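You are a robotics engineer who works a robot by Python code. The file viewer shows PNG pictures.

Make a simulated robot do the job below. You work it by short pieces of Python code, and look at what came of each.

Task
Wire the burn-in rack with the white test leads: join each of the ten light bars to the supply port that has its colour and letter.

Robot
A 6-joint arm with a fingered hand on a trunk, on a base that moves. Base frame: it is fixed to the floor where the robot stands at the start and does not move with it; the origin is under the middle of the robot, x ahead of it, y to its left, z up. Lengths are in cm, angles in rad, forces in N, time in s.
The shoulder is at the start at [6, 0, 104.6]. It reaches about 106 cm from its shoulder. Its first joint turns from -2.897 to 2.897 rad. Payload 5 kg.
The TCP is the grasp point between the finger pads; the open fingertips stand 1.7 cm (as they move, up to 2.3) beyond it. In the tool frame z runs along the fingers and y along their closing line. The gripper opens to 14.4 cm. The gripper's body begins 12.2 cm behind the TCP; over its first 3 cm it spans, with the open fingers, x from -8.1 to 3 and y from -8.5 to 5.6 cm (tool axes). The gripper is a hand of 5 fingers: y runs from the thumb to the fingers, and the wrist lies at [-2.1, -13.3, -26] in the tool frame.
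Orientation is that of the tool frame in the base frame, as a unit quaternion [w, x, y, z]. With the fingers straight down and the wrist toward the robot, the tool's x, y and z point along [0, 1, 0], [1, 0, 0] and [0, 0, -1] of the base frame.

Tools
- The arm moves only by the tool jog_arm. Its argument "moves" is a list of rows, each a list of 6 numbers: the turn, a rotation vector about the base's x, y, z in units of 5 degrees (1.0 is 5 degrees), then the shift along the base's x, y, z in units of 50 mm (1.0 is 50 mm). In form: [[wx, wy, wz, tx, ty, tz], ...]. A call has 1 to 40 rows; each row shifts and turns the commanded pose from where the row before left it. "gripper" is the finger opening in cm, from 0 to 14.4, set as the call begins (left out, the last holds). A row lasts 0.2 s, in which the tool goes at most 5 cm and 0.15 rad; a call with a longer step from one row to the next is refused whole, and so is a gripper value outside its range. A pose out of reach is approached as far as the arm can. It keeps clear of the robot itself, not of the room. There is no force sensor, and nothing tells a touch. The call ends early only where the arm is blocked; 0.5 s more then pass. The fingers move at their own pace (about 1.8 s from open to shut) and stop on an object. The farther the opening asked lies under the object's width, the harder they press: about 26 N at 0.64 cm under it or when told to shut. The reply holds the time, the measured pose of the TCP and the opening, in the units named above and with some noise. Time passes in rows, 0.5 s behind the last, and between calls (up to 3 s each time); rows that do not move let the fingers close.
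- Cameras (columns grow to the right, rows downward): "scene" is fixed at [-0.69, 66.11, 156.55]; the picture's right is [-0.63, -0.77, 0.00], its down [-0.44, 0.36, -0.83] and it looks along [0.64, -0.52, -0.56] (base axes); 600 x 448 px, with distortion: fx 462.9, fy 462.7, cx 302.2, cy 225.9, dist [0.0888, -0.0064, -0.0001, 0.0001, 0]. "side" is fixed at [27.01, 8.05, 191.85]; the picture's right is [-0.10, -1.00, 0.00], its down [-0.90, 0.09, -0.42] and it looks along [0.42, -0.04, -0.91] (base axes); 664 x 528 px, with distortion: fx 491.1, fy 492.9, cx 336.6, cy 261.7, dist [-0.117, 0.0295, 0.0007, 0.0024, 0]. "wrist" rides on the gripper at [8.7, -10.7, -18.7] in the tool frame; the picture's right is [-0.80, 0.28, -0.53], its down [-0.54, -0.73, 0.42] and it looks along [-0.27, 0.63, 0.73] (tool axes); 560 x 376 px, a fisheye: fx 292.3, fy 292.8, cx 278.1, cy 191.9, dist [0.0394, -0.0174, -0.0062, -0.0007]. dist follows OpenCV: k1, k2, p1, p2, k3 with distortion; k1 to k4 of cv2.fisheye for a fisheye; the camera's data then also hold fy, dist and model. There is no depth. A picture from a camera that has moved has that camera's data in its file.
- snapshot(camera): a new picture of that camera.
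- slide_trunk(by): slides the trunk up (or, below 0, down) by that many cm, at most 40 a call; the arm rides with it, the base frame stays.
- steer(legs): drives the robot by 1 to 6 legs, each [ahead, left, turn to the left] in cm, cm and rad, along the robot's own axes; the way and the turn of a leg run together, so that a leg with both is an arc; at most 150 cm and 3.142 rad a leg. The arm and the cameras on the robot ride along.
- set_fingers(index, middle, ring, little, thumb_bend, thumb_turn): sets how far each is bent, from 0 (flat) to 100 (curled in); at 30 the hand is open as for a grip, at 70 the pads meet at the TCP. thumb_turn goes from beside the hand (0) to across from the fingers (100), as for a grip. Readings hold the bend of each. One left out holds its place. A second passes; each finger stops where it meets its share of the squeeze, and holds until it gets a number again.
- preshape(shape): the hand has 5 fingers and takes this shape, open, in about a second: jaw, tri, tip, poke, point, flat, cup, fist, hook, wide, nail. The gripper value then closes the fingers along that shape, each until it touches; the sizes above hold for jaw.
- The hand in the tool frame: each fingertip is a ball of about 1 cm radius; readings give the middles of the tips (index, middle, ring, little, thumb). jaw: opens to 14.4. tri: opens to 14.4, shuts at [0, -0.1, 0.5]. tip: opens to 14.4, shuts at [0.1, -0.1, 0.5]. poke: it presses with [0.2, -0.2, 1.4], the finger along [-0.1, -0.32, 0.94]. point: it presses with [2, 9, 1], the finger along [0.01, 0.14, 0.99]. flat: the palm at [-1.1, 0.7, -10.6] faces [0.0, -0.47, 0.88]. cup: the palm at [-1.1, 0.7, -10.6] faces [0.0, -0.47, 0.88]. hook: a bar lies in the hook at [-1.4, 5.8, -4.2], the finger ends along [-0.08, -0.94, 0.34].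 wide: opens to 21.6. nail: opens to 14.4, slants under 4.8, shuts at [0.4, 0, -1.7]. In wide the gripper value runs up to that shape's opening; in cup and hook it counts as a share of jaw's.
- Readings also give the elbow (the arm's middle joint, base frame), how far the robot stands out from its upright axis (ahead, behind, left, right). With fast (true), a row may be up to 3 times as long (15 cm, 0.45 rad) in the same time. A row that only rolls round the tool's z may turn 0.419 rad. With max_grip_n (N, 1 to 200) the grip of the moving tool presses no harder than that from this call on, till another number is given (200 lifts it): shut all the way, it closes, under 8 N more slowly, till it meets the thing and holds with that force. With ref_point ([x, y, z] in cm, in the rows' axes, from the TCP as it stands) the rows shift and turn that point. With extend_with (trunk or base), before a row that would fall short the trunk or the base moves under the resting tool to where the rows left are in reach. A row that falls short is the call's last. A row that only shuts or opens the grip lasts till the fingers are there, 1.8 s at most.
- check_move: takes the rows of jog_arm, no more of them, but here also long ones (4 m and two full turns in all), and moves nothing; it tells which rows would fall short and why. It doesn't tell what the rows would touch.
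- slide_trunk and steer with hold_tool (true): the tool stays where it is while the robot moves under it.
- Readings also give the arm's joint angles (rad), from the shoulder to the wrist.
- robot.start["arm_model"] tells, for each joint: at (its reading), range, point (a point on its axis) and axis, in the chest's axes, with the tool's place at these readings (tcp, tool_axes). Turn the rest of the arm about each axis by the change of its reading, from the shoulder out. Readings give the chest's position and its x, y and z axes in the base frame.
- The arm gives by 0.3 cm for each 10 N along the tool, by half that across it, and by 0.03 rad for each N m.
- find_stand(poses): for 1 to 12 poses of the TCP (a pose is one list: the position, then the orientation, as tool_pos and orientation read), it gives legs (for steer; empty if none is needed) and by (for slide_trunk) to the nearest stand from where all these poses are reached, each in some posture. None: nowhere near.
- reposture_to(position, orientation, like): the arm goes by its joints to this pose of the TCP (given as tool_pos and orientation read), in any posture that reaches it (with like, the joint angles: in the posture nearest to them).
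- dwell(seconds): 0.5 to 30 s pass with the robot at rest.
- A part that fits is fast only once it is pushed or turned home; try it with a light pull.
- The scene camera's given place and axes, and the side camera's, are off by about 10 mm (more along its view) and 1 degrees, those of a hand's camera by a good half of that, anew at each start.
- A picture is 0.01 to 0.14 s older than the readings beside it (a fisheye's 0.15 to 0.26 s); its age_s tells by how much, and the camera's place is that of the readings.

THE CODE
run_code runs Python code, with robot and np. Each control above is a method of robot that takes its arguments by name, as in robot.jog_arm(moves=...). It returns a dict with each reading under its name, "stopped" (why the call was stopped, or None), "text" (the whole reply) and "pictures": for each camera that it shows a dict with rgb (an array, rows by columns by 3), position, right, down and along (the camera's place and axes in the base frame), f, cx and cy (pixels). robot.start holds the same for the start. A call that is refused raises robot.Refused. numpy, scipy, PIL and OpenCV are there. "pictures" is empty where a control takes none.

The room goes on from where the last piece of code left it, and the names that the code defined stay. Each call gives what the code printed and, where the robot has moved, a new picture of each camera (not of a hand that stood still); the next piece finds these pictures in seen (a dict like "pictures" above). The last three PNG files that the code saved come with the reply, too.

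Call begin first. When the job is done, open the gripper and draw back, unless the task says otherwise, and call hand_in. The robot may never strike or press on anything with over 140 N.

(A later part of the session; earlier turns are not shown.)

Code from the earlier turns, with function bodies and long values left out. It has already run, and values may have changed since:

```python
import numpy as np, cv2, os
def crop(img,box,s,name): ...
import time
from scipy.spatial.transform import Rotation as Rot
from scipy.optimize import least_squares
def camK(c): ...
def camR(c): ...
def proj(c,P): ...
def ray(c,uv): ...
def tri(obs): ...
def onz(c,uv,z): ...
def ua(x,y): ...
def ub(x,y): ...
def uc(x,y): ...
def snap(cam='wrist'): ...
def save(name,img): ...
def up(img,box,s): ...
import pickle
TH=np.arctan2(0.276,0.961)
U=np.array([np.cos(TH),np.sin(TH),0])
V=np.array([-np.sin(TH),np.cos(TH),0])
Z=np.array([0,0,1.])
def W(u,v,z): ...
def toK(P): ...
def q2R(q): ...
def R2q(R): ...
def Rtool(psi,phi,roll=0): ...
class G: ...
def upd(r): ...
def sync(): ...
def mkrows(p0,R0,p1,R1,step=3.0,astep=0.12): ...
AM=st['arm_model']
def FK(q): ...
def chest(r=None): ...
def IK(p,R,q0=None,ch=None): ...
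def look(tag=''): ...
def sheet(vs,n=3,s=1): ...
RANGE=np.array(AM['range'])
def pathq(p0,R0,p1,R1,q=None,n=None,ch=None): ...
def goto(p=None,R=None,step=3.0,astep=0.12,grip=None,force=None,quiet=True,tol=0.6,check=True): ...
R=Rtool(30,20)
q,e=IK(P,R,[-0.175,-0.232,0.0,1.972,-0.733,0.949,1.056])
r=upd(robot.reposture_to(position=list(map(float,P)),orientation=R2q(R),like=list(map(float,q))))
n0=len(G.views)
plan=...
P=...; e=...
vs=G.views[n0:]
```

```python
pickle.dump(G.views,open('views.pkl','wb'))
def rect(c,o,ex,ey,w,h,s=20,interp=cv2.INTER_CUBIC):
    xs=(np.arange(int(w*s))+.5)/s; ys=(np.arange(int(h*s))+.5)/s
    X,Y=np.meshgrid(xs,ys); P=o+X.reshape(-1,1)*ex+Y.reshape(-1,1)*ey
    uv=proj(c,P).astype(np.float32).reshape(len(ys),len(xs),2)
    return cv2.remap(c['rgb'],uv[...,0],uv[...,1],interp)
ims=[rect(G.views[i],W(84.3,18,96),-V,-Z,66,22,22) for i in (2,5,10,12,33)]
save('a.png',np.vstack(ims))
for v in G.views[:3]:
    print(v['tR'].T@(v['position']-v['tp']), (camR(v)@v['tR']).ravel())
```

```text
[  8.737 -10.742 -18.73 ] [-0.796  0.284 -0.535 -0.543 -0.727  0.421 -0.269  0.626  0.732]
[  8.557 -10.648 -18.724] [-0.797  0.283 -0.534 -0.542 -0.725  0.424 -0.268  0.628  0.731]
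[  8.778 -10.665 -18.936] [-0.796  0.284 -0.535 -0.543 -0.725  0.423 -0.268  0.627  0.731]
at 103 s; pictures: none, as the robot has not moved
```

View /workdir/runs/start0/a.png

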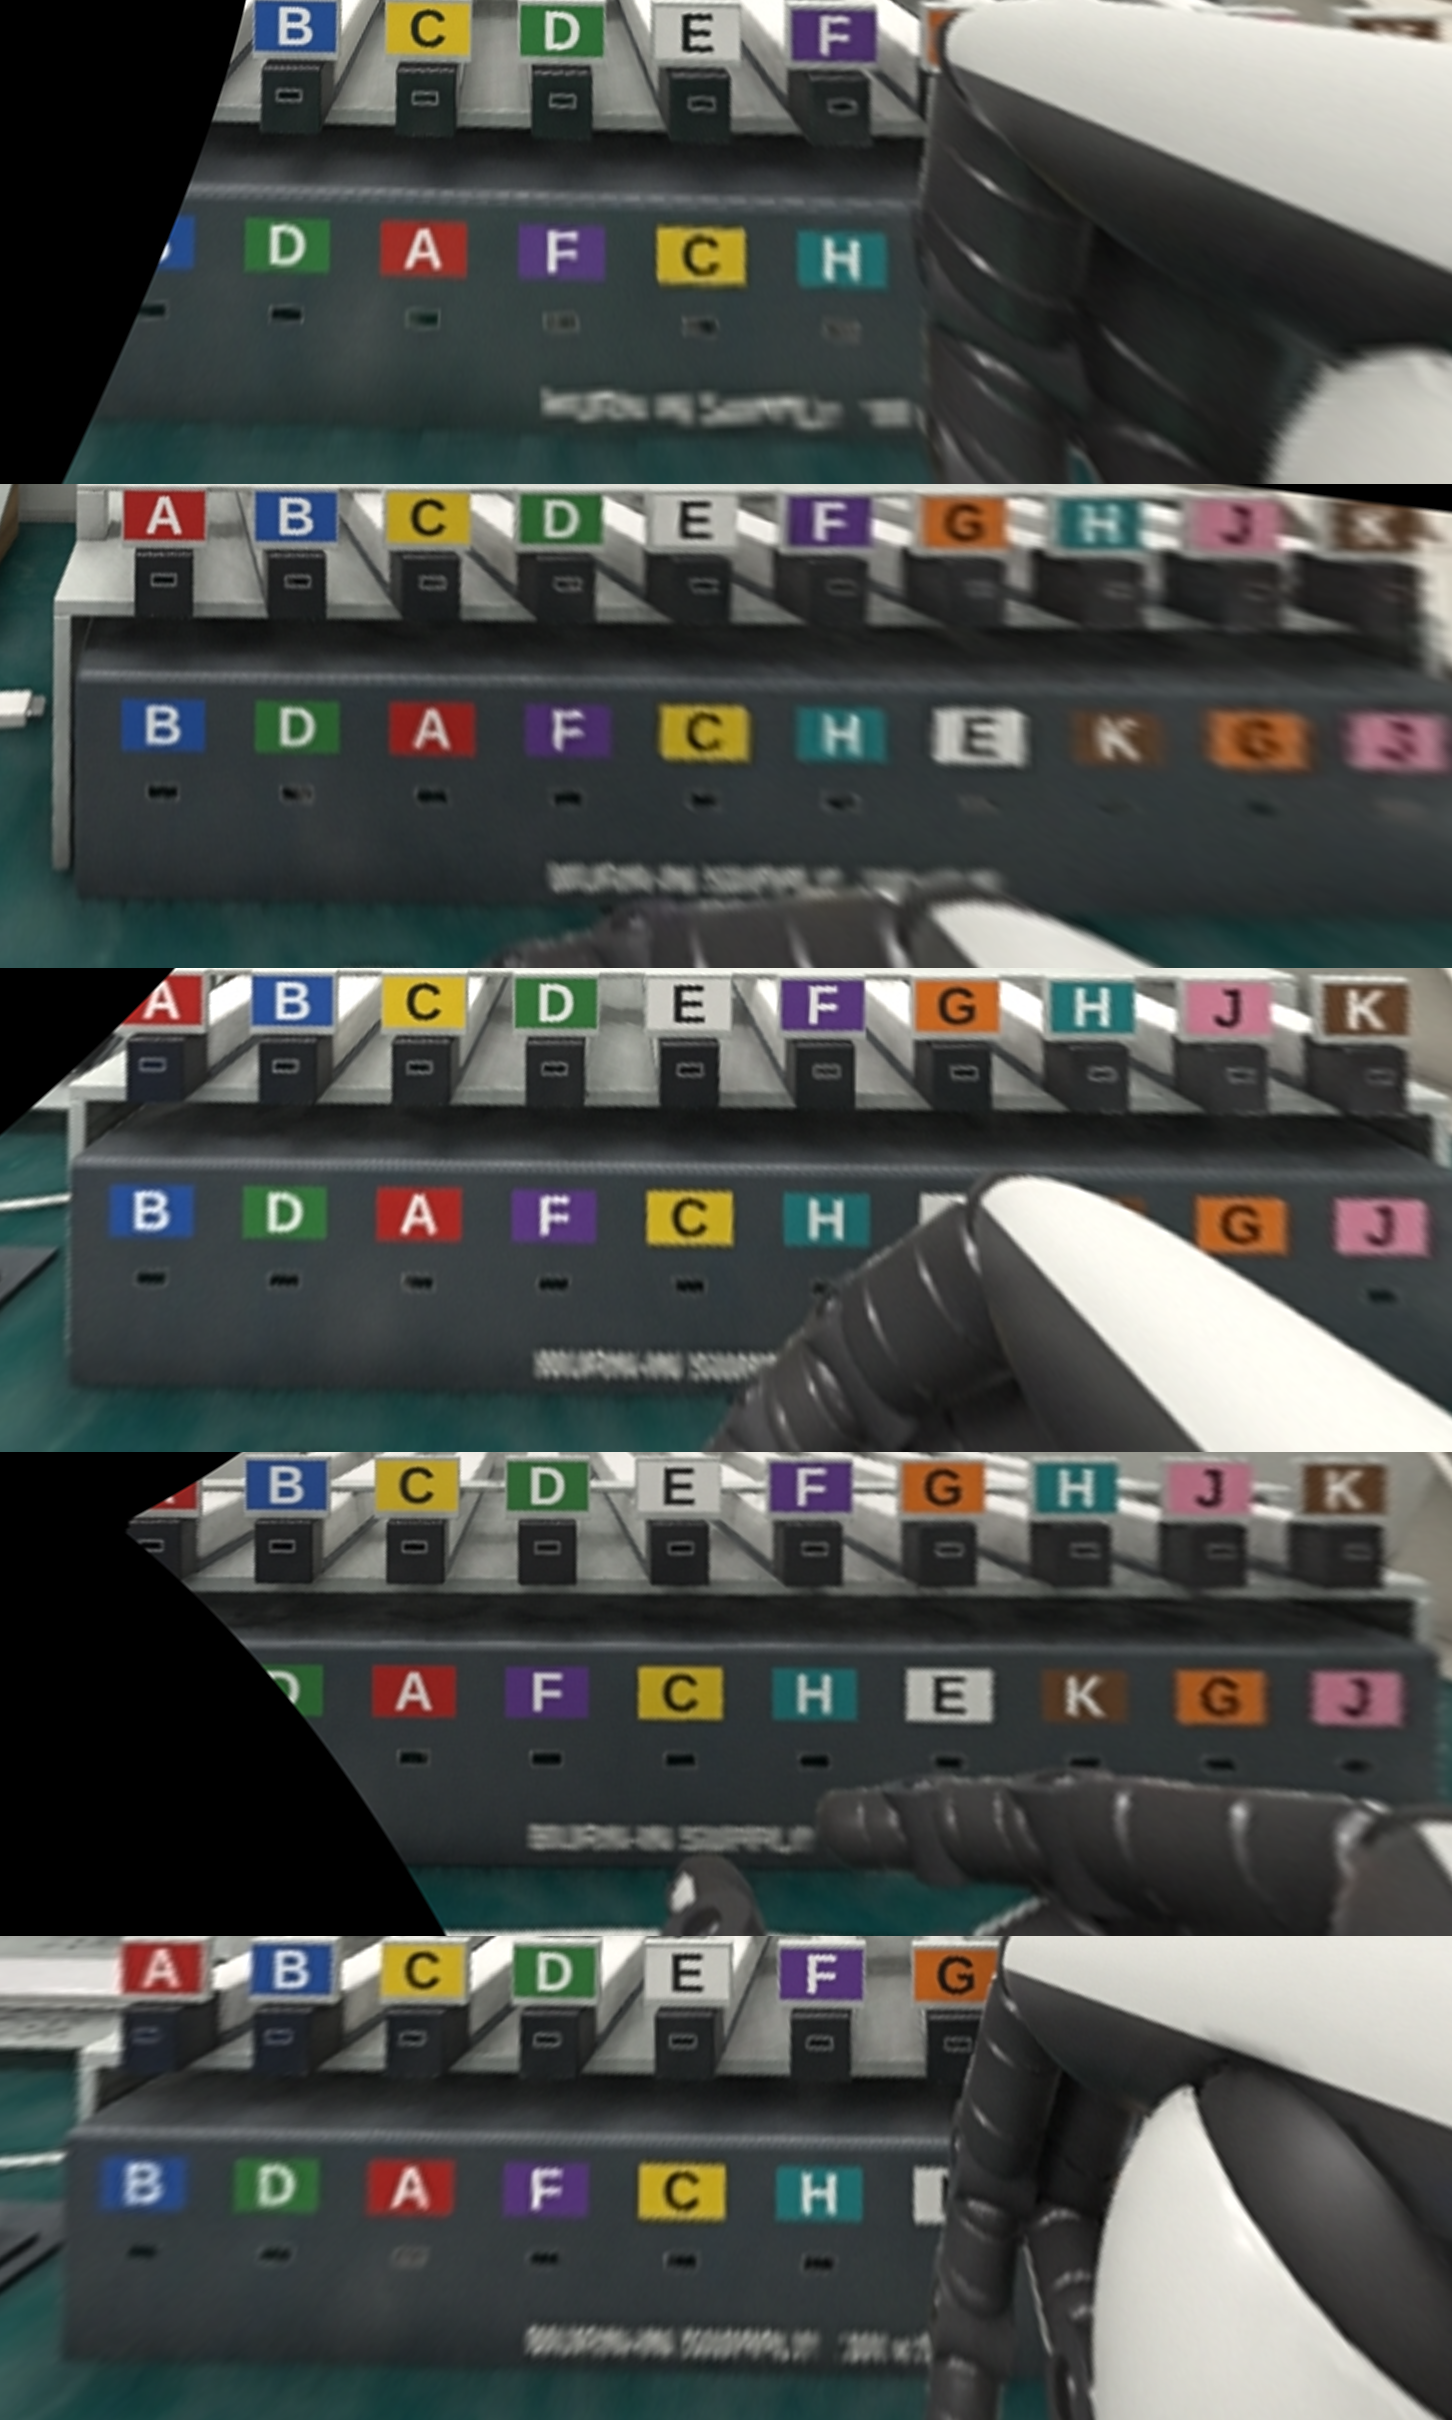

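```python
src='''
from scipy.ndimage import map_coordinates
UP='ABCDEFGHJK'; LO='BDAFCHEKGJ'
COL={'A':(165,35,35),'B':(35,78,155),'C':(205,175,35),'D':(48,120,55),'E':(200,200,195),'F':(85,50,130),'G':(200,105,35),'H':(40,120,125),'J':(205,125,155),'K':(90,60,40)}
def setpose(c,pos,R):
    d=dict(c); d['position']=np.array(pos); d['right'],d['down'],d['along']=R; return d
def delta(c,x):
    # x: rotvec(3) & shift(3) in the camera frame
    R=camR(c); return setpose(c,c['position']+R.T@x[3:6],Rot.from_rotvec(x[:3]).as_matrix().T@R)
def samp(img,uv,order=1):
    sh=uv.shape[:-1]; uv=uv.reshape(-1,2)
    return np.stack([map_coordinates(img[...,k].astype(np.float32),[uv[:,1],uv[:,0]],order=order,mode='nearest') for k in range(3)],-1).reshape(sh+(3,))
'''
exec(src)
obs=[]
for v in G.views:
    im=rect(v,W(84.3,18,98),-V,-Z,68,20,10).astype(float)
    for row,names,zc in ((0,UP,94.5),(1,LO,84.7)):
        for i,nm in enumerate(names):
            if nm in 'EK': continue
            vc=10.8-6.15*i; x=(18-vc)*10;y=(98-zc)*10
            x0,x1,y0,y1=int(x-38),int(x+38),int(y-28),int(y+28)
            sub=im[y0:y1,x0:x1]; col=np.array(COL[nm],float)
            cs=(sub@col)/np.linalg.norm(col)/(np.linalg.norm(sub,axis=2)+1e-6); br=np.linalg.norm(sub,axis=2)/np.linalg.norm(col)
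            m=((cs>0.985)&(br>0.7)&(br<1.4)).astype(np.uint8)
            if nm=='J': m=((cs>0.992)&(br>0.7)&(br<1.3)).astype(np.uint8)
            m=cv2.morphologyEx(m,cv2.MORPH_CLOSE,np.ones((7,7),np.uint8))
            n,lab,stt,_=cv2.connectedComponentsWithStats(m)
            if n<2: continue
            k=1+np.argmax(stt[1:,4]); bx,by,bw,bh,ar=stt[k]
            if not(32<bw<44 and 19<bh<29 and ar>400): continue
            P=W(84.3,18-(x0+bx+bw/2)/10,98-(y0+by+bh/2)/10); uv=proj(v,P)[0]
            if not(20<uv[0]<540 and 15<uv[1]<360): continue
            obs.append((v['id'],row,i,uv))
print(len(obs),np.bincount([o[0] for o in obs]))
nv=len(G.views)
def rackP(m,row,i,dv=0,dz=0,du=0):
    th=m[0]; u=np.array([np.cos(th),np.sin(th),0]); v=np.array([-np.sin(th),np.cos(th),0])
    return np.multiply.outer(m[3+2*row]+du+0*dv,u)+np.multiply.outer(m[1]-m[2]*(i-4.5)+dv,v)+np.multiply.outer(m[4+2*row]+dz+0*dv,Z)
def res(x):
    m=x[:7];he=x[7:13];out=[]
    for j in range(nv):
        o=[a for a in obs if a[0]==j]; d=x[13+6*j:19+6*j]
        if o:
            c=delta(delta(G.views[j],he),d)
            out.append(((proj(c,[rackP(m,a[1],a[2]) for a in o])-[a[3] for a in o])/0.6).ravel())
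        out.append(np.r_[d[:3]/0.003,d[3:]/0.1])
    return np.concatenate(out)
x0=np.r_[TH,-16.5,6,84.3,94.5,84.3,84.7,np.zeros(6+6*nv)]
t=time.time(); s=least_squares(res,x0,loss='soft_l1',x_scale='jac',max_nfev=15); print(time.time()-t,s.cost)
print(s.x[:7],s.x[7:13]); D=s.x[13:].reshape(-1,6); print(D.std(0)); print(np.c_[D[:,:3]*1000,D[:,3:]*10].round(1))
x1=s.x
```

```text
312 [ 7  8  9  9  8 15 14  6 13 15 15 14 13 11 11 11 11 11 11 11 14  8  4 10  9  7  5  4  0  0  0  5  9  8  6]
37.641292095184326 244.22209088813867
[  0.28  -16.377   6.003  84.407  94.329  83.993  85.119] [ 0.002 -0.001 -0.007  0.02  -0.08   0.368]
[0.003 0.004 0.002 0.173 0.244 0.245]
[[ 1.4  0.3 -0.2  0.3 -0.2 -0.7]
 [ 2.1 -1.7 -5.6 -0.8 -0.2  0.2]
 [ 4.8 -1.8 -6.6 -2.6  0.   2.1]
 [-0.1 -4.5 -7.9 -3.7  1.3 -3.1]
 [ 1.6 -4.4 -4.2 -1.4  0.2 -4.3]
 [-2.2 -1.6 -3.1 -0.2  1.3 -2.1]
 [-4.9 -1.3 -2.7  0.2  2.2 -2.8]
 [ 1.2 -2.2 -3.3 -0.8  3.5 -1.5]
 [ 0.6 -1.9 -6.8  0.4  0.3  1. ]
 [-2.5 -1.7 -0.9  0.5 -0.  -0.2]
 [ 0.3 -1.4 -1.5  0.4 -0.2 -0.4]
 [-0.8 -0.5 -2.7  0.9  0.2  1.2]
 [ 0.1  1.4  1.3  2.1 -1.2 -0.3]
 [ 5.   0.7 -0.2  1.9 -3.3  3.1]
 [ 3.5  1.  -0.3  1.6 -2.9  2.4]
 [ 2.   1.  -0.4  1.9 -2.4  2.6]
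 [ 4.7 -0.1 -0.1  0.6 -2.9  3.3]
 [ 4.5 -0.  -0.5  0.7 -2.9  3.2]
 [ 3.2  1.   0.   1.9 -2.6  3.4]
 [ 3.5 -0.2 -1.1  0.5 -2.   3.2]
 [-2.3  5.8  0.6  3.3 -0.1 -1.2]
 [-4.2  4.2  0.9  1.   2.  -1. ]
 [ 5.3 -2.4 -1.2 -0.8 -0.1 -0.8]
 [ 3.  -2.  -2.9 -0.6 -0.8  1.2]
 [ 3.5 -6.1 -1.1 -1.7 -2.9  4.6]
 [ 1.4 -7.  -0.5 -1.2 -5.5  5.9]
 [ 3.3 -1.9  0.4 -0.6 -7.   4.8]
 [-1.2 -3.   1.2 -1.5 -8.8  5.9]
 [-0.   0.   0.   0.  -0.   0. ]
 [ 0.   0.   0.  -0.  -0.   0. ]
 [-0.   0.  -0.  -0.  -0.  -0. ]
 [ 8.5 10.6  1.7  4.  -2.9  2.5]
 [ 1.2  8.8 -0.6  3.9 -0.2 -0.1]
 [ 2.4  2.5 -0.2  0.5 -0.7  0.2]
 [ 2.9 -6.  -1.9 -3.3 -0.7 -0.1]]
at 103 s; pictures: none, as the robot has not moved
```

```python
def label_pts(n=5):
    # normalised edge samples: (a,b) in [-1,1], outward normal
    t=np.linspace(-0.75,0.75,n); t2=np.linspace(-0.65,0.65,3)
    P=[(a,1,0,1) for a in t]+[(a,-1,0,-1) for a in t]+[(1,b,1,0) for b in t2]+[(-1,b,-1,0) for b in t2]
    return np.array(P,float)
LP=label_pts(6)
EI=np.array([(row,i,*p) for row in (0,1) for i in range(10) for p in LP if not(row==0 and i==4)])
def edgeP(m,E,eps=0,tang=0):
    # m: th,v0,pitch,u0,z0,u1,z1,w0,h0,w1,h1
    row=E[:,0].astype(int); th=m[0]; u=np.array([np.cos(th),np.sin(th),0]); v=np.array([-np.sin(th),np.cos(th),0])
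    uu=np.array([m[3],m[5]])[row]; zz=np.array([m[4],m[6]])[row]; w=np.array([m[7],m[9]])[row]; h=np.array([m[8],m[10]])[row]
    return np.outer(uu,u)+np.outer(m[1]-m[2]*(E[:,1]-4.5)+E[:,2]*w/2+eps*E[:,4]+tang*E[:,5],v)+np.outer(zz+E[:,3]*h/2+eps*E[:,5]-tang*E[:,4],Z)
ECOL=np.array([COL[(UP,LO)[int(e[0])][int(e[1])]] for e in EI],float)
def find_edges(c,m,rng=3.0):
    P=edgeP(m,EI); uv=proj(c,P); t=proj(c,edgeP(m,EI,tang=0.05))-uv; o=proj(c,edgeP(m,EI,eps=0.05))-uv
    t/=np.linalg.norm(t,axis=1,keepdims=True); n=np.c_[t[:,1],-t[:,0]]; sc=(n*o).sum(1)/0.05; n*=np.sign(sc)[:,None]; sc=np.abs(sc)
    H,Wd=c['rgb'].shape[:2]
    ok=(uv[:,0]>6)&(uv[:,0]<Wd-7)&(uv[:,1]>6)&(uv[:,1]<H-7)&(sc>3.0)&(((P-c['position'])@c['along'])>0)
    idx=np.where(ok)[0]; ss=np.arange(-rng-2,rng+2.01,0.25)
    if len(idx)==0: return idx,np.zeros((0,2)),np.zeros((0,2))
    pr=sum(samp(c['rgb'],uv[idx,None,:]+ss[None,:,None]*n[idx,None,:]+k*t[idx,None,:]) for k in (-1,0,1))/3
    out=[]
    for a,j in enumerate(idx):
        p=pr[a]; col=ECOL[j]; row=EI[j,0]
        outc=np.array([200,200,195.]) if row==0 else np.array([58,66,70.])
        d=(col-outc); d/=np.linalg.norm(d); f=p@d
        g=f[:-4]-f[4:]   # drop over 1 px, centred at ss[2:-2]
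        gs=ss[2:-2]; w=np.abs(gs)<=rng; k=np.argmax(np.where(w,g,-1e9))
        if g[k]<12 or abs(gs[k])>=rng: continue
        ci=p[max(k+2-6,0)]; co=p[min(k+2+5,len(p)-1)]
        if ci@col/np.linalg.norm(ci)/np.linalg.norm(col)<0.97 or not 0.65<np.linalg.norm(ci)/np.linalg.norm(col)<1.4: continue
        if row==1 and np.linalg.norm(co-outc)>55: continue
        if row==0 and co.min()<110: continue
        lo,hi=max(k-4,0),min(k+5,len(g)); ww=np.maximum(g[lo:hi]-0.4*g[k],0)
        s0=(ww*gs[lo:hi]).sum()/ww.sum()
        out.append((j,*(uv[j]+s0*n[j]),*n[j]))
    out=np.array(out).reshape(-1,5)
    return out[:,0].astype(int),out[:,1:3],out[:,3:5]
def eres(c,m,e,bias):
    j,uv,n=e
    return ((proj(c,edgeP(m,EI[j]))-uv)*n).sum(1)+bias[EI[j,0].astype(int)]
def numJ(f,x,h):
    f0=f(x); return f0,np.stack([(f(x+np.eye(len(x))[i]*h[i])-f0)/h[i] for i in range(len(x))],1)
def BA(views,g,D,edges,sr=0.005,stt=0.2,its=4,sig=0.3):
    ng=len(g); n=ng+6*len(views)
    for it in range(its):
        Hh=np.zeros((n,n));b=np.zeros(n);allr=[]
        for j,v in enumerate(views):
            sl=np.r_[np.arange(ng),ng+6*j+np.arange(6)]
            if len(edges[j][0])>5:
                f=lambda x: eres(delta(delta(v,x[11:17]),x[ng:]),x[:11],edges[j],x[17:19])
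                r0,J=numJ(f,np.r_[g,D[j]],np.full(ng+6,1e-5)); w=1/(1+(r0/0.5)**2)/sig**2; allr.append(r0)
                Hh[np.ix_(sl,sl)]+=J.T@(J*w[:,None]); b[sl]+=J.T@(w*r0)
            pw=np.r_[[1/sr**2]*3,[1/stt**2]*3]; k=ng+6*j+np.arange(6); Hh[k,k]+=pw; b[k]+=pw*D[j]
        dx=-np.linalg.solve(Hh+1e-6*np.eye(n),b); g=g+dx[:ng]; D=D+dx[ng:].reshape(-1,6)
    allr=np.concatenate(allr); print('n',len(allr),'mad',1.48*np.median(np.abs(allr)))
    return g,D
g=np.r_[x1[:7],3.7,2.3,3.8,2.4,x1[7:13],0,0]; D=x1[13:].reshape(-1,6).copy()
for rng in (4,3,2,1.5):
    edges=[find_edges(delta(delta(v,g[11:17]),D[j]),g[:11],rng) for j,v in enumerate(G.views)]
    g,D=BA(G.views,g,D,edges)
print(g)
for j,v in enumerate(G.views):
    c0=delta(v,g[11:17]);c=delta(c0,D[j])
    tcp=lambda c: c['position']+camR(c).T@np.array([0.05,4.74,22.7])
    print(j,len(edges[j][0]),round(1.48*np.median(np.abs(eres(c,g[:11],edges[j],g[17:]))),2) if len(edges[j][0]) else 0,toK(v['tp']).round(0),'dTCP',(toK(tcp(c)-tcp(c0))*10).round(1),'dR',(toK(camR(c0).T@D[j,:3])*1000).round(1))
```

```text
n 5497 mad 0.13104698861855413
n 5793 mad 0.11914745155012856
n 5892 mad 0.11994782448527455
n 5994 mad 0.1290414660179552
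[  0.261 -14.554   5.799  84.396  94.916  83.969  86.      3.55    2.187   3.579   2.195   0.002   0.008   0.002  -0.407  -0.56    0.563   0.129   0.242]
0 164 0.13 [ 62. -30.  98.] dTCP [ 0.3  1.  -1.8] dR [ 5.  -5.   2.1]
1 136 0.12 [ 72. -30.  92.] dTCP [-1.3  1.4 -0.8] dR [6.8 6.2 8.1]
2 149 0.22 [ 74. -15.  88.] dTCP [-0.5 -0.2 -1.2] dR [-0.3 -0.7 -0.8]
3 163 0.16 [74.  0. 88.] dTCP [-0.9  0.4  0.9] dR [1.7 2.3 2.8]
4 177 0.17 [68.  0. 95.] dTCP [0.8 0.2 0.1] dR [ 0.5 -0.8 -1.4]
5 233 0.15 [74.  4. 86.] dTCP [ 0.5 -1.1  0.4] dR [ 0.1  0.8 -1.1]
6 237 0.13 [75.  5. 85.] dTCP [ 0.4  0.6 -0.2] dR [0.6 0.1 1.5]
7 112 0.23 [75.  8. 85.] dTCP [-1.2 -0.4  0.9] dR [-1.5  2.3  0.1]
8 218 0.15 [75. -5. 85.] dTCP [-0.4 -0.6 -0.8] dR [-1.2  1.1  1.2]
9 255 0.14 [75. -7. 85.] dTCP [-0.1  1.  -0.2] dR [ 1.8 -0.3 -0.4]
10 250 0.12 [ 74. -11.  85.] dTCP [-0.8  0.3  0.7] dR [ 1.7  0.2 -1.2]
11 230 0.1 [ 74. -12.  85.] dTCP [-1.  -0.4 -0.8] dR [ 1.6  2.2 -0.3]
12 244 0.12 [ 74. -14.  86.] dTCP [0.  0.1 0.1] dR [-2.1 -0.1 -1.2]
13 198 0.16 [ 74. -20.  86.] dTCP [-1.8 -1.3  0.7] dR [ 0.8  2.2 -1.8]
14 208 0.12 [ 74. -21.  86.] dTCP [-0.6 -0.1  0.3] dR [-0.3  0.8 -1. ]
15 212 0.1 [ 74. -21.  86.] dTCP [-1.1  0.1 -0.6] dR [ 0.4  0.1 -1.1]
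16 207 0.12 [ 74. -21.  86.] dTCP [0.8 0.2 0.1] dR [ 0.3  0.  -0.8]
17 210 0.11 [ 74. -21.  86.] dTCP [0.7 0.2 0.1] dR [ 0.3  0.4 -0.4]
18 205 0.1 [ 74. -21.  86.] dTCP [-0.5 -0.6 -0.6] dR [ 0.3  0.8 -1.3]
19 215 0.1 [ 74. -21.  86.] dTCP [ 0.1  0.7 -0.2] dR [-0.5  1.5 -0.8]
20 241 0.08 [68. -5. 84.] dTCP [-1.7  0.2 -0.5] dR [ 1.   0.9 -2.7]
21 173 0.11 [68. 15. 84.] dTCP [ 0.3 -0.6 -0.3] dR [-1.2 -0.4 -2.5]
22 156 0.16 [ 62.  -0. 104.] dTCP [ 0.7  1.1 -0.4] dR [-0.1 -4.1  1. ]
23 178 0.14 [ 72. -10.  86.] dTCP [0.3 0.3 0.2] dR [ 0.1  1.3 -1.4]
24 142 0.16 [ 76. -18.  84.] dTCP [-0.3 -0.4 -0.1] dR [ 0.2  1.2 -0. ]
25 151 0.14 [ 76. -26.  84.] dTCP [-0.  -0.1  0.8] dR [1.4 2.7 0.4]
26 143 0.16 [ 77. -32.  85.] dTCP [1.  0.4 0.4] dR [ 2.9 -0.2  0.2]
27 83 0.17 [ 77. -38.  85.] dTCP [-0.9  0.3  0.1] dR [-0.6  2.1 -0.1]
28 77 0.08 [ 76. -46.  90.] dTCP [ 0.2 -0.3  0.5] dR [-1.9  1.4 -0.2]
29 21 0.06 [ 76. -52.  92.] dTCP [ 0.3 -0.2 -1. ] dR [-1.5  3.4  0.2]
30 59 0.1 [ 76. -52.  90.] dTCP [-0.4 -1.1 -0. ] dR [-0.9  0.8  2. ]
31 106 0.18 [ 76. -48.  90.] dTCP [-0.5  1.5  0.1] dR [1.9 1.3 1.4]
32 168 0.1 [ 74. -38.  88.] dTCP [0.4 0.3 0.5] dR [ 0.7 -0.5  0.7]
33 168 0.15 [ 74. -24.  88.] dTCP [ 1.5  0.4 -0.1] dR [ 2.3 -0.2 -0.6]
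34 105 0.09 [74. -8. 88.] dTCP [1.4 0.5 0.1] dR [ 1.8 -0.  -0.8]
at 103 s; pictures: none, as the robot has not moved
```

```python
for rng in (1.5,1.5):
    edges=[find_edges(delta(delta(v,g[11:17]),D[j]),g[:11],rng) for j,v in enumerate(G.views)]
    g,D=BA(G.views,g,D,edges,sr=0.002,stt=0.07)
print(g.round(4).tolist())
TH=g[0]; U=np.array([np.cos(TH),np.sin(TH),0]);V=np.array([-np.sin(TH),np.cos(TH),0]);RK=np.c_[U,V,Z]
M=g[:11].copy();HE=g[11:17].copy();BIAS=g[17:19].copy()
CV=[delta(delta(v,HE),D[j]) for j,v in enumerate(G.views)]
def vport(i): return M[1]-M[2]*(i-4.5)
# static hand mask
hm=np.zeros((376,560),np.uint8); cv2.fillPoly(hm,[np.array([(365,115),(400,112),(560,195),(560,376),(450,376),(440,305),(335,352),(248,320),(248,275),(268,235),(310,175)])],1)
def visible(c,P):
    uv=proj(c,P); ok=(uv[:,0]>5)&(uv[:,0]<555)&(uv[:,1]>5)&(uv[:,1]<371)
    ok[ok]&=hm[uv[ok,1].astype(int),uv[ok,0].astype(int)]==0
    return ok
def stack(i,u,zc,w,h,s=60,minres=6,cams=None):
    acc=[];ws=[]
    for c in cams or CV:
        o=W(u,vport(i)+w/2,zc+h/2); P=np.array([o,o-w*V,o-h*Z,o-w*V-h*Z])
        if not visible(c,P).all(): continue
        uv=proj(c,P); J=np.c_[(uv[1]-uv[0])/w,(uv[2]-uv[0])/h]; sv=np.linalg.svd(J)[1]
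        if sv[1]<minres: continue
        acc.append(rect(c,o,-V,-Z,w,h,s).astype(float)); ws.append(sv[1]**3)
    return acc,np.array(ws)
def avg(a,w): return np.tensordot(w/w.sum(),np.array(a),1)
rows=[]
for u in (83.5,83.7,83.9,84.1,84.3):
    A=[];Ws=[]
    for i in range(10):
        a,w=stack(i,u,91.3,3.4,3.6,minres=7); A+=a;Ws+=list(w)
    m1=avg(A,np.array(Ws))
    A=[];Ws=[]
    for i in range(10):
        a,w=stack(i,u,83,3.4,3.6,minres=5); A+=a;Ws+=list(w)
    m2=avg(A,np.array(Ws)); rows.append(np.vstack([m1,m2]))
im=np.clip(np.hstack(rows)*2,0,255).astype(np.uint8)
r2=[]
for zc,u,mr in ((91.5,83.9,7),(83,M[5],4.5)):
    r2.append(np.hstack([avg(*stack(i,u,zc,2.4,2.4,s=70,minres=mr)) for i in range(10)]))
save('a.png',up(im,(0,0,2000,2000),1.5)); save('b.png',np.clip(np.vstack(r2)*2,0,255).astype(np.uint8))
```

```text
n 6065 mad 0.13404687958298506
n 6072 mad 0.13399217890737788
[0.2611, -14.5825, 5.8004, 84.4175, 94.9435, 84.0073, 86.0289, 3.5469, 2.1718, 3.5807, 2.1933, 0.003, 0.0068, 0.0028, -0.3916, -0.5724, 0.566, 0.1492, 0.2346]
at 103 s; pictures: a.png, b.png
```

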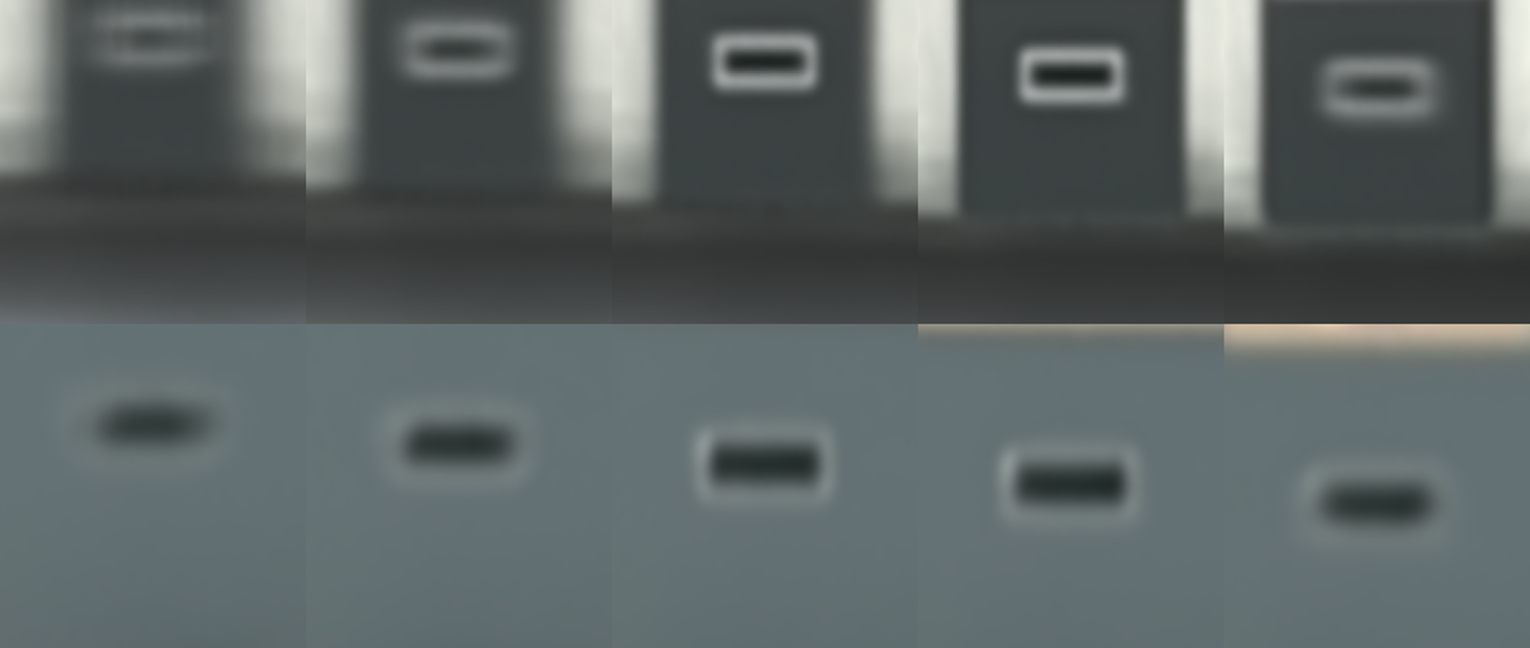

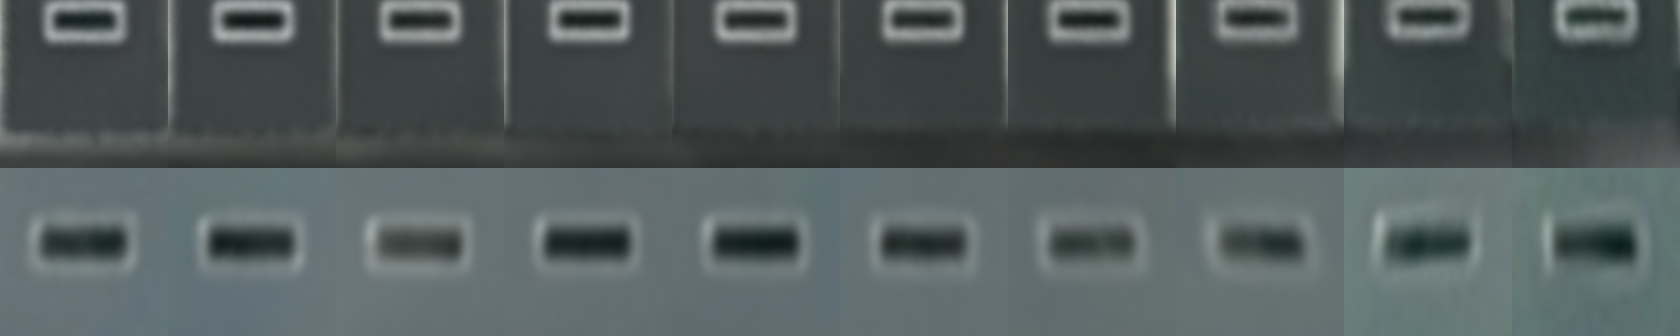

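```python
def masked_rect(c,o,ex,ey,w,h,s):
    xs=(np.arange(int(w*s))+.5)/s; ys=(np.arange(int(h*s))+.5)/s
    X,Y=np.meshgrid(xs,ys); P=o+X.reshape(-1,1)*ex+Y.reshape(-1,1)*ey
    vis=visible(c,P).reshape(X.shape); return rect(c,o,ex,ey,w,h,s),vis
ids=[0,1,2,3,4,8,20,21,22,23,24,32,33,34]
for z in np.arange(77.0,79.3,0.15):
    A=[];Vv=[]
    for j in ids:
        a,vi=masked_rect(CV[j],W(82,0,z),-V,-U,22,22,6); A.append(a[...,0].astype(float));Vv.append(vi)
    A=np.array(A);Vv=np.array(Vv); m=(A*Vv).sum(0)/Vv.sum(0); print(round(z,2),np.sqrt((((A-m)*Vv)**2).sum()/Vv.sum()).round(2),end='; ')
# rack bottom edge from face rectification
a,vi=masked_rect(CV[2],W(M[5],5,81),-V,-Z,14,6,20); pr=a.astype(float).mean(1); d=np.diff(pr[:,1]-pr[:,0]); print('bottom',81-(np.argmax(d)+1)/20)
a,vi=masked_rect(CV[10],W(M[5],5,81),-V,-Z,14,6,20); pr=a.astype(float).mean(1); d=np.diff(pr[:,1]-pr[:,0]); print('bottom',81-(np.argmax(d)+1)/20)
save('a.png',np.vstack([rect(CV[j],W(86,20,78.6),-V,-U,70,36,20) for j in (0,33)]))
```

```text
77.0 38.56; 77.15 37.67; 77.3 36.53; 77.45 34.84; 77.6 32.41; 77.75 29.25; 77.9 25.47; 78.05 21.17; 78.2 16.77; 78.35 13.52; 78.5 13.29; 78.65 16.33; 78.8 20.77; 78.95 25.21; 79.1 29.05; 79.25 32.11; bottom 78.45
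bottom 78.45
at 103 s; pictures: a.png
```

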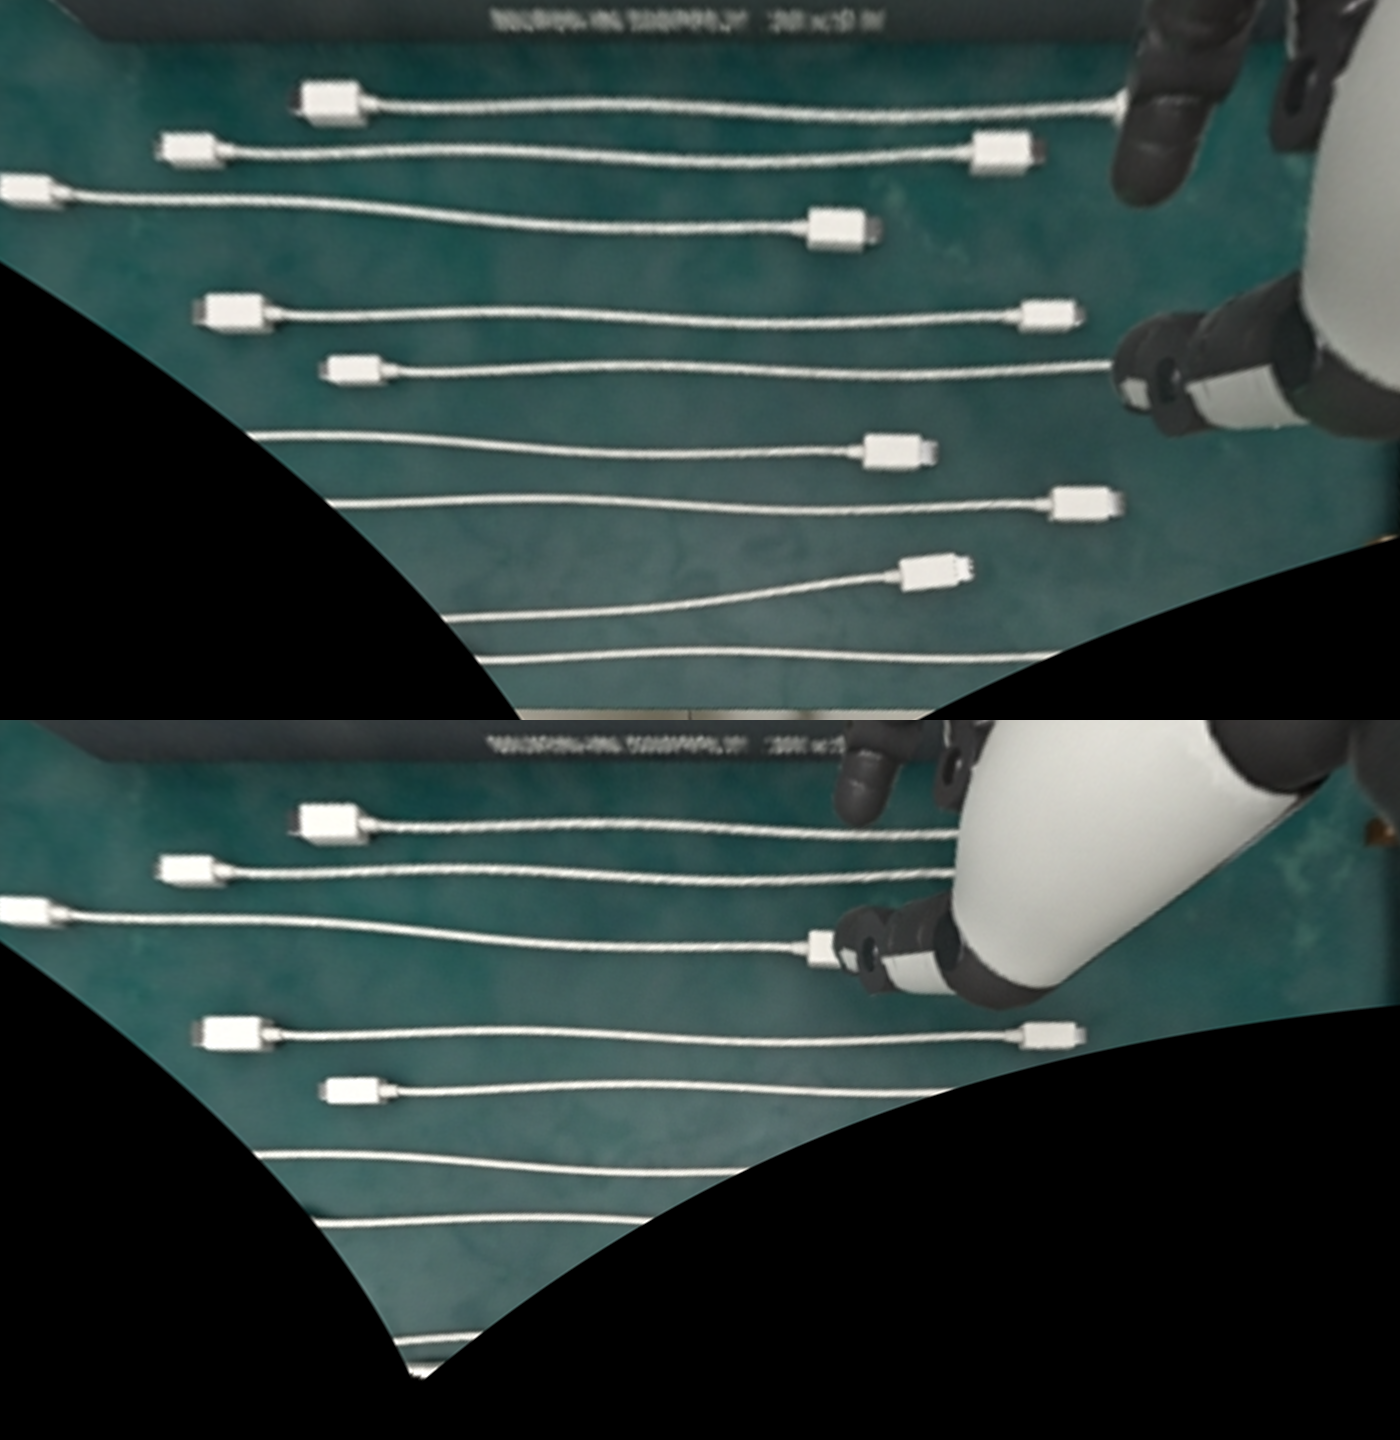

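```python
def zoom(c,P,r=22,s=7,marks=None):
    uv=proj(c,P)[0]; x0,y0=int(round(uv[0]))-r,int(round(uv[1]))-r
    Mx=np.array([[s,0,(-x0+.5)*s-.5],[0,s,(-y0+.5)*s-.5]],float)
    im=cv2.warpAffine(c['rgb'],Mx,(2*r*s,2*r*s),flags=cv2.INTER_CUBIC)
    for pts,col in (marks or []):
        q=proj(c,pts)@Mx[:,:2].T+Mx[:,2]
        for a in range(0,len(q)-1,2): cv2.line(im,tuple(np.round(q[a]*16).astype(int)),tuple(np.round(q[a+1]*16).astype(int)),col,1,cv2.LINE_AA,4)
    return im
def closest(P,n=10,cams=None):
    cs=[c for c in (cams or CV) if visible(c,np.array([P+2*V,P-2*V,P+U,P-U])).all()]
    return sorted(cs,key=lambda c:np.linalg.norm(c['position']-P))[:n]
PA=W(80.85,3.6,78.7);PC=W(78.5,10.6,78.7)
ims=[]
for P in (PA,PC):
    cs=closest(P,10); print([(c['id'],round(np.linalg.norm(c['position']-P),1)) for c in cs])
    ims+=[zoom(c,P,24,7) for c in cs]
save('a.png',sheet(ims,5))
```

```text
[(8, np.float64(29.4)), (23, np.float64(30.3)), (9, np.float64(31.1)), (7, np.float64(31.8)), (2, np.float64(32.3)), (3, np.float64(32.8)), (11, np.float64(33.6)), (10, np.float64(34.1)), (20, np.float64(34.3)), (34, np.float64(35.0))]
[(7, np.float64(28.9)), (5, np.float64(30.9)), (3, np.float64(31.3)), (21, np.float64(34.6)), (11, np.float64(35.6)), (10, np.float64(36.1)), (34, np.float64(36.2)), (4, np.float64(40.1)), (33, np.float64(45.2)), (22, np.float64(49.9))]
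at 103 s; pictures: a.png
```

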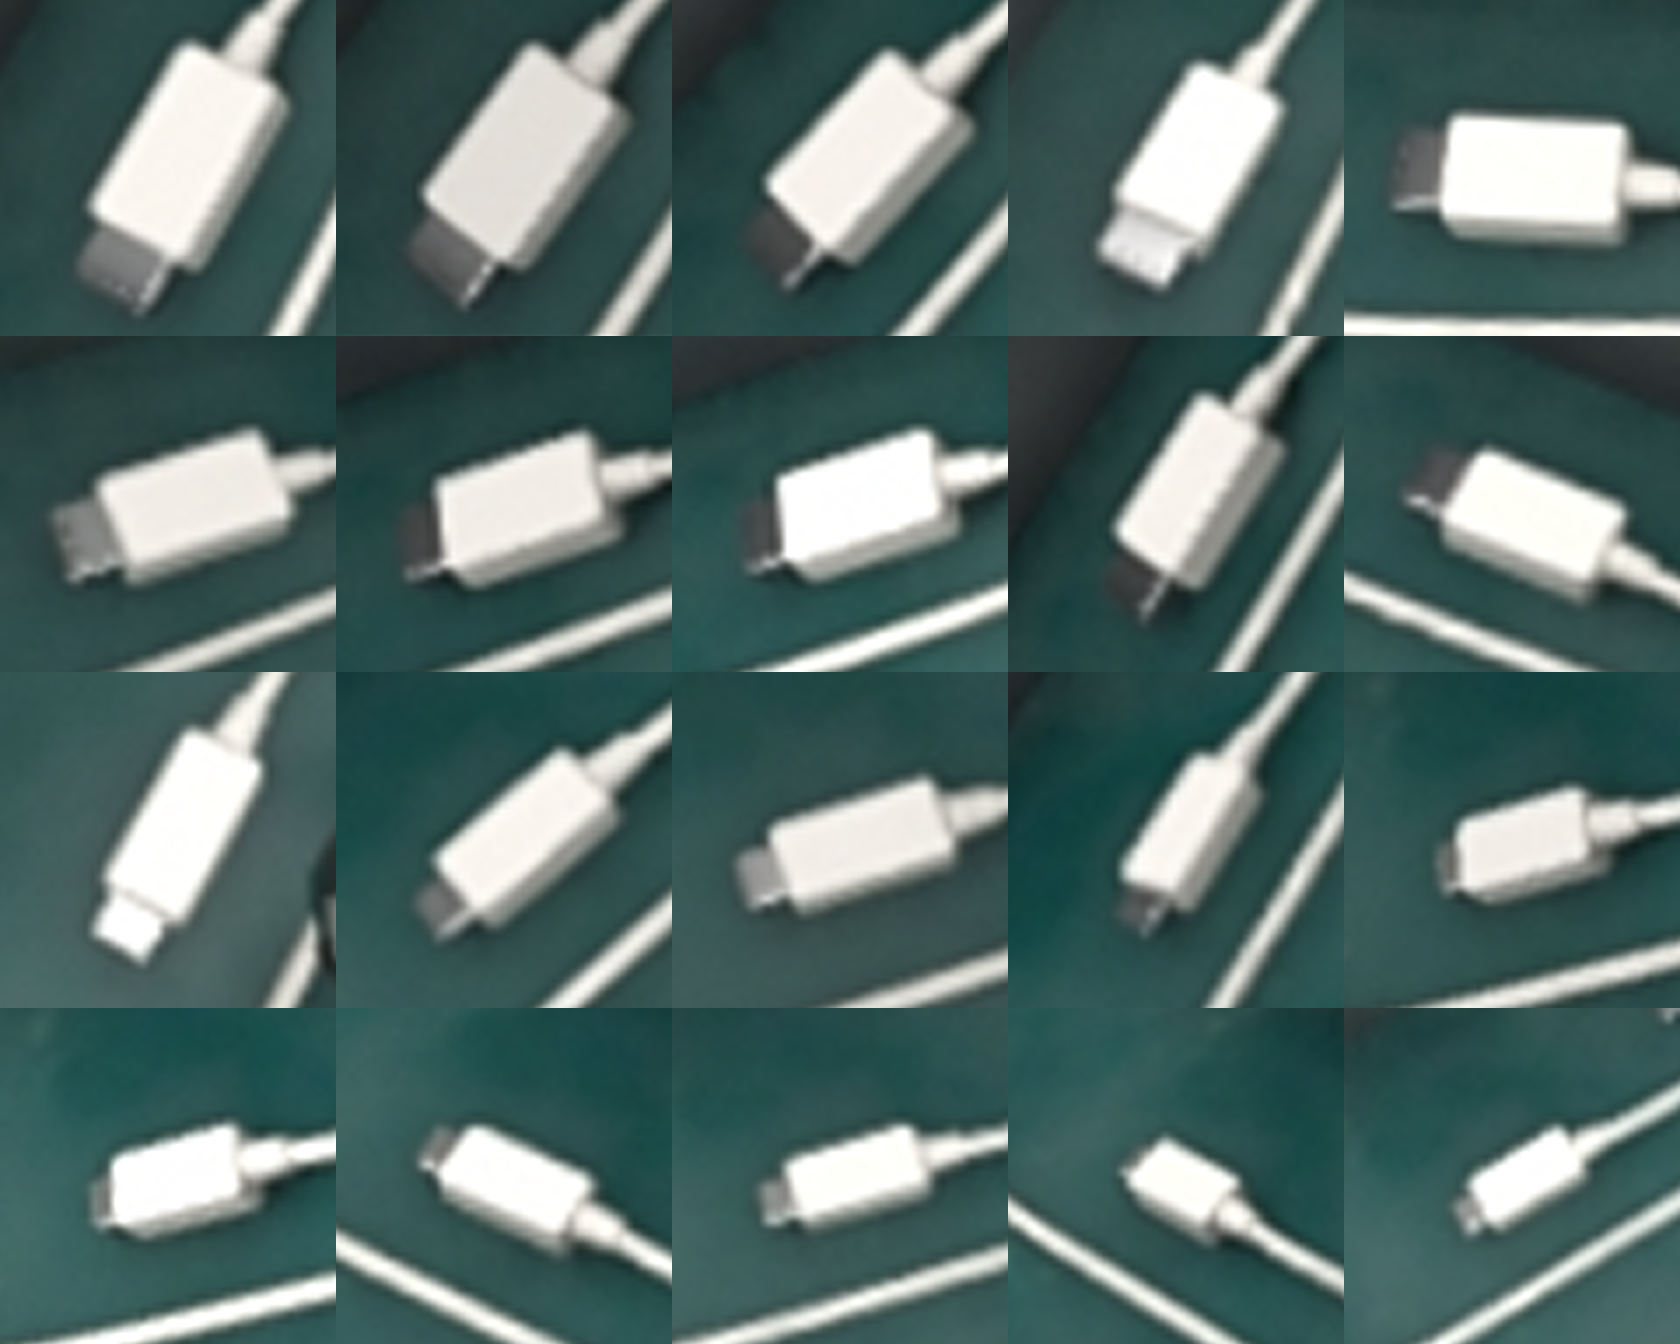

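```python
import itertools
SG=np.array(list(itertools.product((-1,1),repeat=3)),float)
BE=[(i,j) for i in range(8) for j in range(i+1,8) if np.abs(SG[i]-SG[j]).sum()==2]
DIM={'A':dict(b=np.array([2.8,1.65,0.85]),s=np.array([1.0,1.2,0.45])),'C':dict(b=np.array([2.6,1.25,0.7]),s=np.array([0.7,0.83,0.25]))}
def boxpts(p,R,c,d): return p+(np.array(c)+SG*np.array(d)/2)@R.T
def plug_marks(p,R,k,dim=None):
    d=dim or DIM[k]; b=boxpts(p,R,(0,0,0),d['b']); s=boxpts(p,R,((d['b'][0]+d['s'][0])/2,0,0),d['s'])
    return [(b[np.array(BE).ravel()],(255,0,0)),(s[np.array(BE).ravel()],(255,255,0))]
def sil_samples(c,p,R,k,dim=None,n=(9,5,3)):
    d=dim or DIM[k]; b=d['b']; cl=R.T@(c['position']-p)
    vis=lambda ax,sg: sg*cl[ax]>b[ax]/2
    S=[];T=[]
    for i,j in BE:
        ax=int(np.argmax(np.abs(SG[i]-SG[j]))); o=[a for a in range(3) if a!=ax]
        if vis(o[0],SG[i][o[0]])!=vis(o[1],SG[i][o[1]]):
            lim=1-0.45/b[ax]
            for t in np.linspace(-lim,lim,n[ax]):
                s=SG[i].copy(); s[ax]=t; S.append(s); T.append(np.eye(3)[ax])
    S=np.array(S);T=np.array(T); P=p+(S*b/2)@R.T
    uv=proj(c,P); t=proj(c,P+0.05*T@R.T)-uv; t/=np.linalg.norm(t,axis=1,keepdims=True); nn=np.c_[t[:,1],-t[:,0]]
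    nn*=np.sign(((uv-proj(c,p))*nn).sum(1))[:,None]
    keep=np.ones(len(S),bool)
    for cc,dd in ((((b[0]+d['s'][0])/2,0,0),d['s']),((-b[0]/2-0.7,0,0),(1.4,0.55,0.55))):
        h=cv2.convexHull(proj(c,boxpts(p,R,cc,dd)).astype(np.float32))
        keep&=np.array([cv2.pointPolygonTest(h,tuple(map(float,a+1.0*m)),True)<-0.8 for a,m in zip(uv,nn)])
    return S[keep],uv[keep],nn[keep]
def sil_edges(c,p,R,k,rng=3,dim=None,mask=None,minin=110):
    S,uv,nn=sil_samples(c,p,R,k,dim); ss=np.arange(-rng-2.5,rng+2.51,0.25); t=np.c_[-nn[:,1],nn[:,0]]
    pr=sum(samp(c['rgb'],uv[:,None]+ss[None,:,None]*nn[:,None]+a*t[:,None]) for a in (-0.7,0,0.7))/3
    f=pr.min(2); out=[]
    for a in range(len(S)):
        gq=f[a,:-4]-f[a,4:]; gs=ss[2:-2]
        sc=np.array([gq[i] if abs(gs[i])<=rng and f[a,min(i+2+6,len(ss)-1)]<115 and f[a,max(i+2-5,0)]>minin else -1 for i in range(len(gq))])
        i=np.argmax(sc)
        if sc[i]<25 or abs(gs[i])>=rng: continue
        lo,hi=max(i-4,0),min(i+5,len(gq)); ww=np.maximum(gq[lo:hi]-0.5*gq[i],0); s0=(ww*gs[lo:hi]).sum()/ww.sum()
        e=uv[a]+s0*nn[a]
        if mask is not None and mask(e,nn[a]): continue
        out.append((*S[a],*e,*nn[a]))
    return np.array(out).reshape(-1,7)
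def sil_res(c,p,R,b,e,bias=0.0):
    return ((proj(c,p+(e[:,:3]*b/2)@R.T)-e[:,3:5])*e[:,5:7]).sum(1)+bias
def Rplug(psi,pitch=0,roll=0): return RK@Rot.from_euler('ZYX',[psi,-pitch,roll],degrees=True).as_matrix()
ims=[]
for k,P in (('A',PA),('C',PC)):
    cs=closest(P,12); x=np.r_[toK(P),90,0,0,DIM[k]['b'],0]
    for rng in (4,3,2,1.5,1.5):
        E=[sil_edges(c,W(*x[:3]),Rplug(*x[3:6]),k,rng) for c in cs]
        s=least_squares(lambda x:np.r_[np.concatenate([sil_res(c,W(*x[:3]),Rplug(*x[3:6]),x[6:9],e,x[9]) for c,e in zip(cs,E) if len(e)]),x[9]*3],x,loss='soft_l1',f_scale=0.3); x=s.x; DIM[k]['b']=x[6:9].copy()
    print(k,x,np.median(np.abs(s.fun)),len(s.fun))
    ims+=[zoom(c,W(*x[:3]),24,7,plug_marks(W(*x[:3]),Rplug(*x[3:6]),k)) for c in cs[:10]]
save('a.png',sheet(ims,5))
```

```text
A [80.72   3.232 78.677 89.771 -0.629 10.23   2.706  1.36   1.112  0.008] 0.07446536895445602 284
C [78.423 10.326 78.628 89.104 -1.524  6.143  2.511  1.081  0.916 -0.061] 0.1126698844981955 238
at 103 s; pictures: a.png
```

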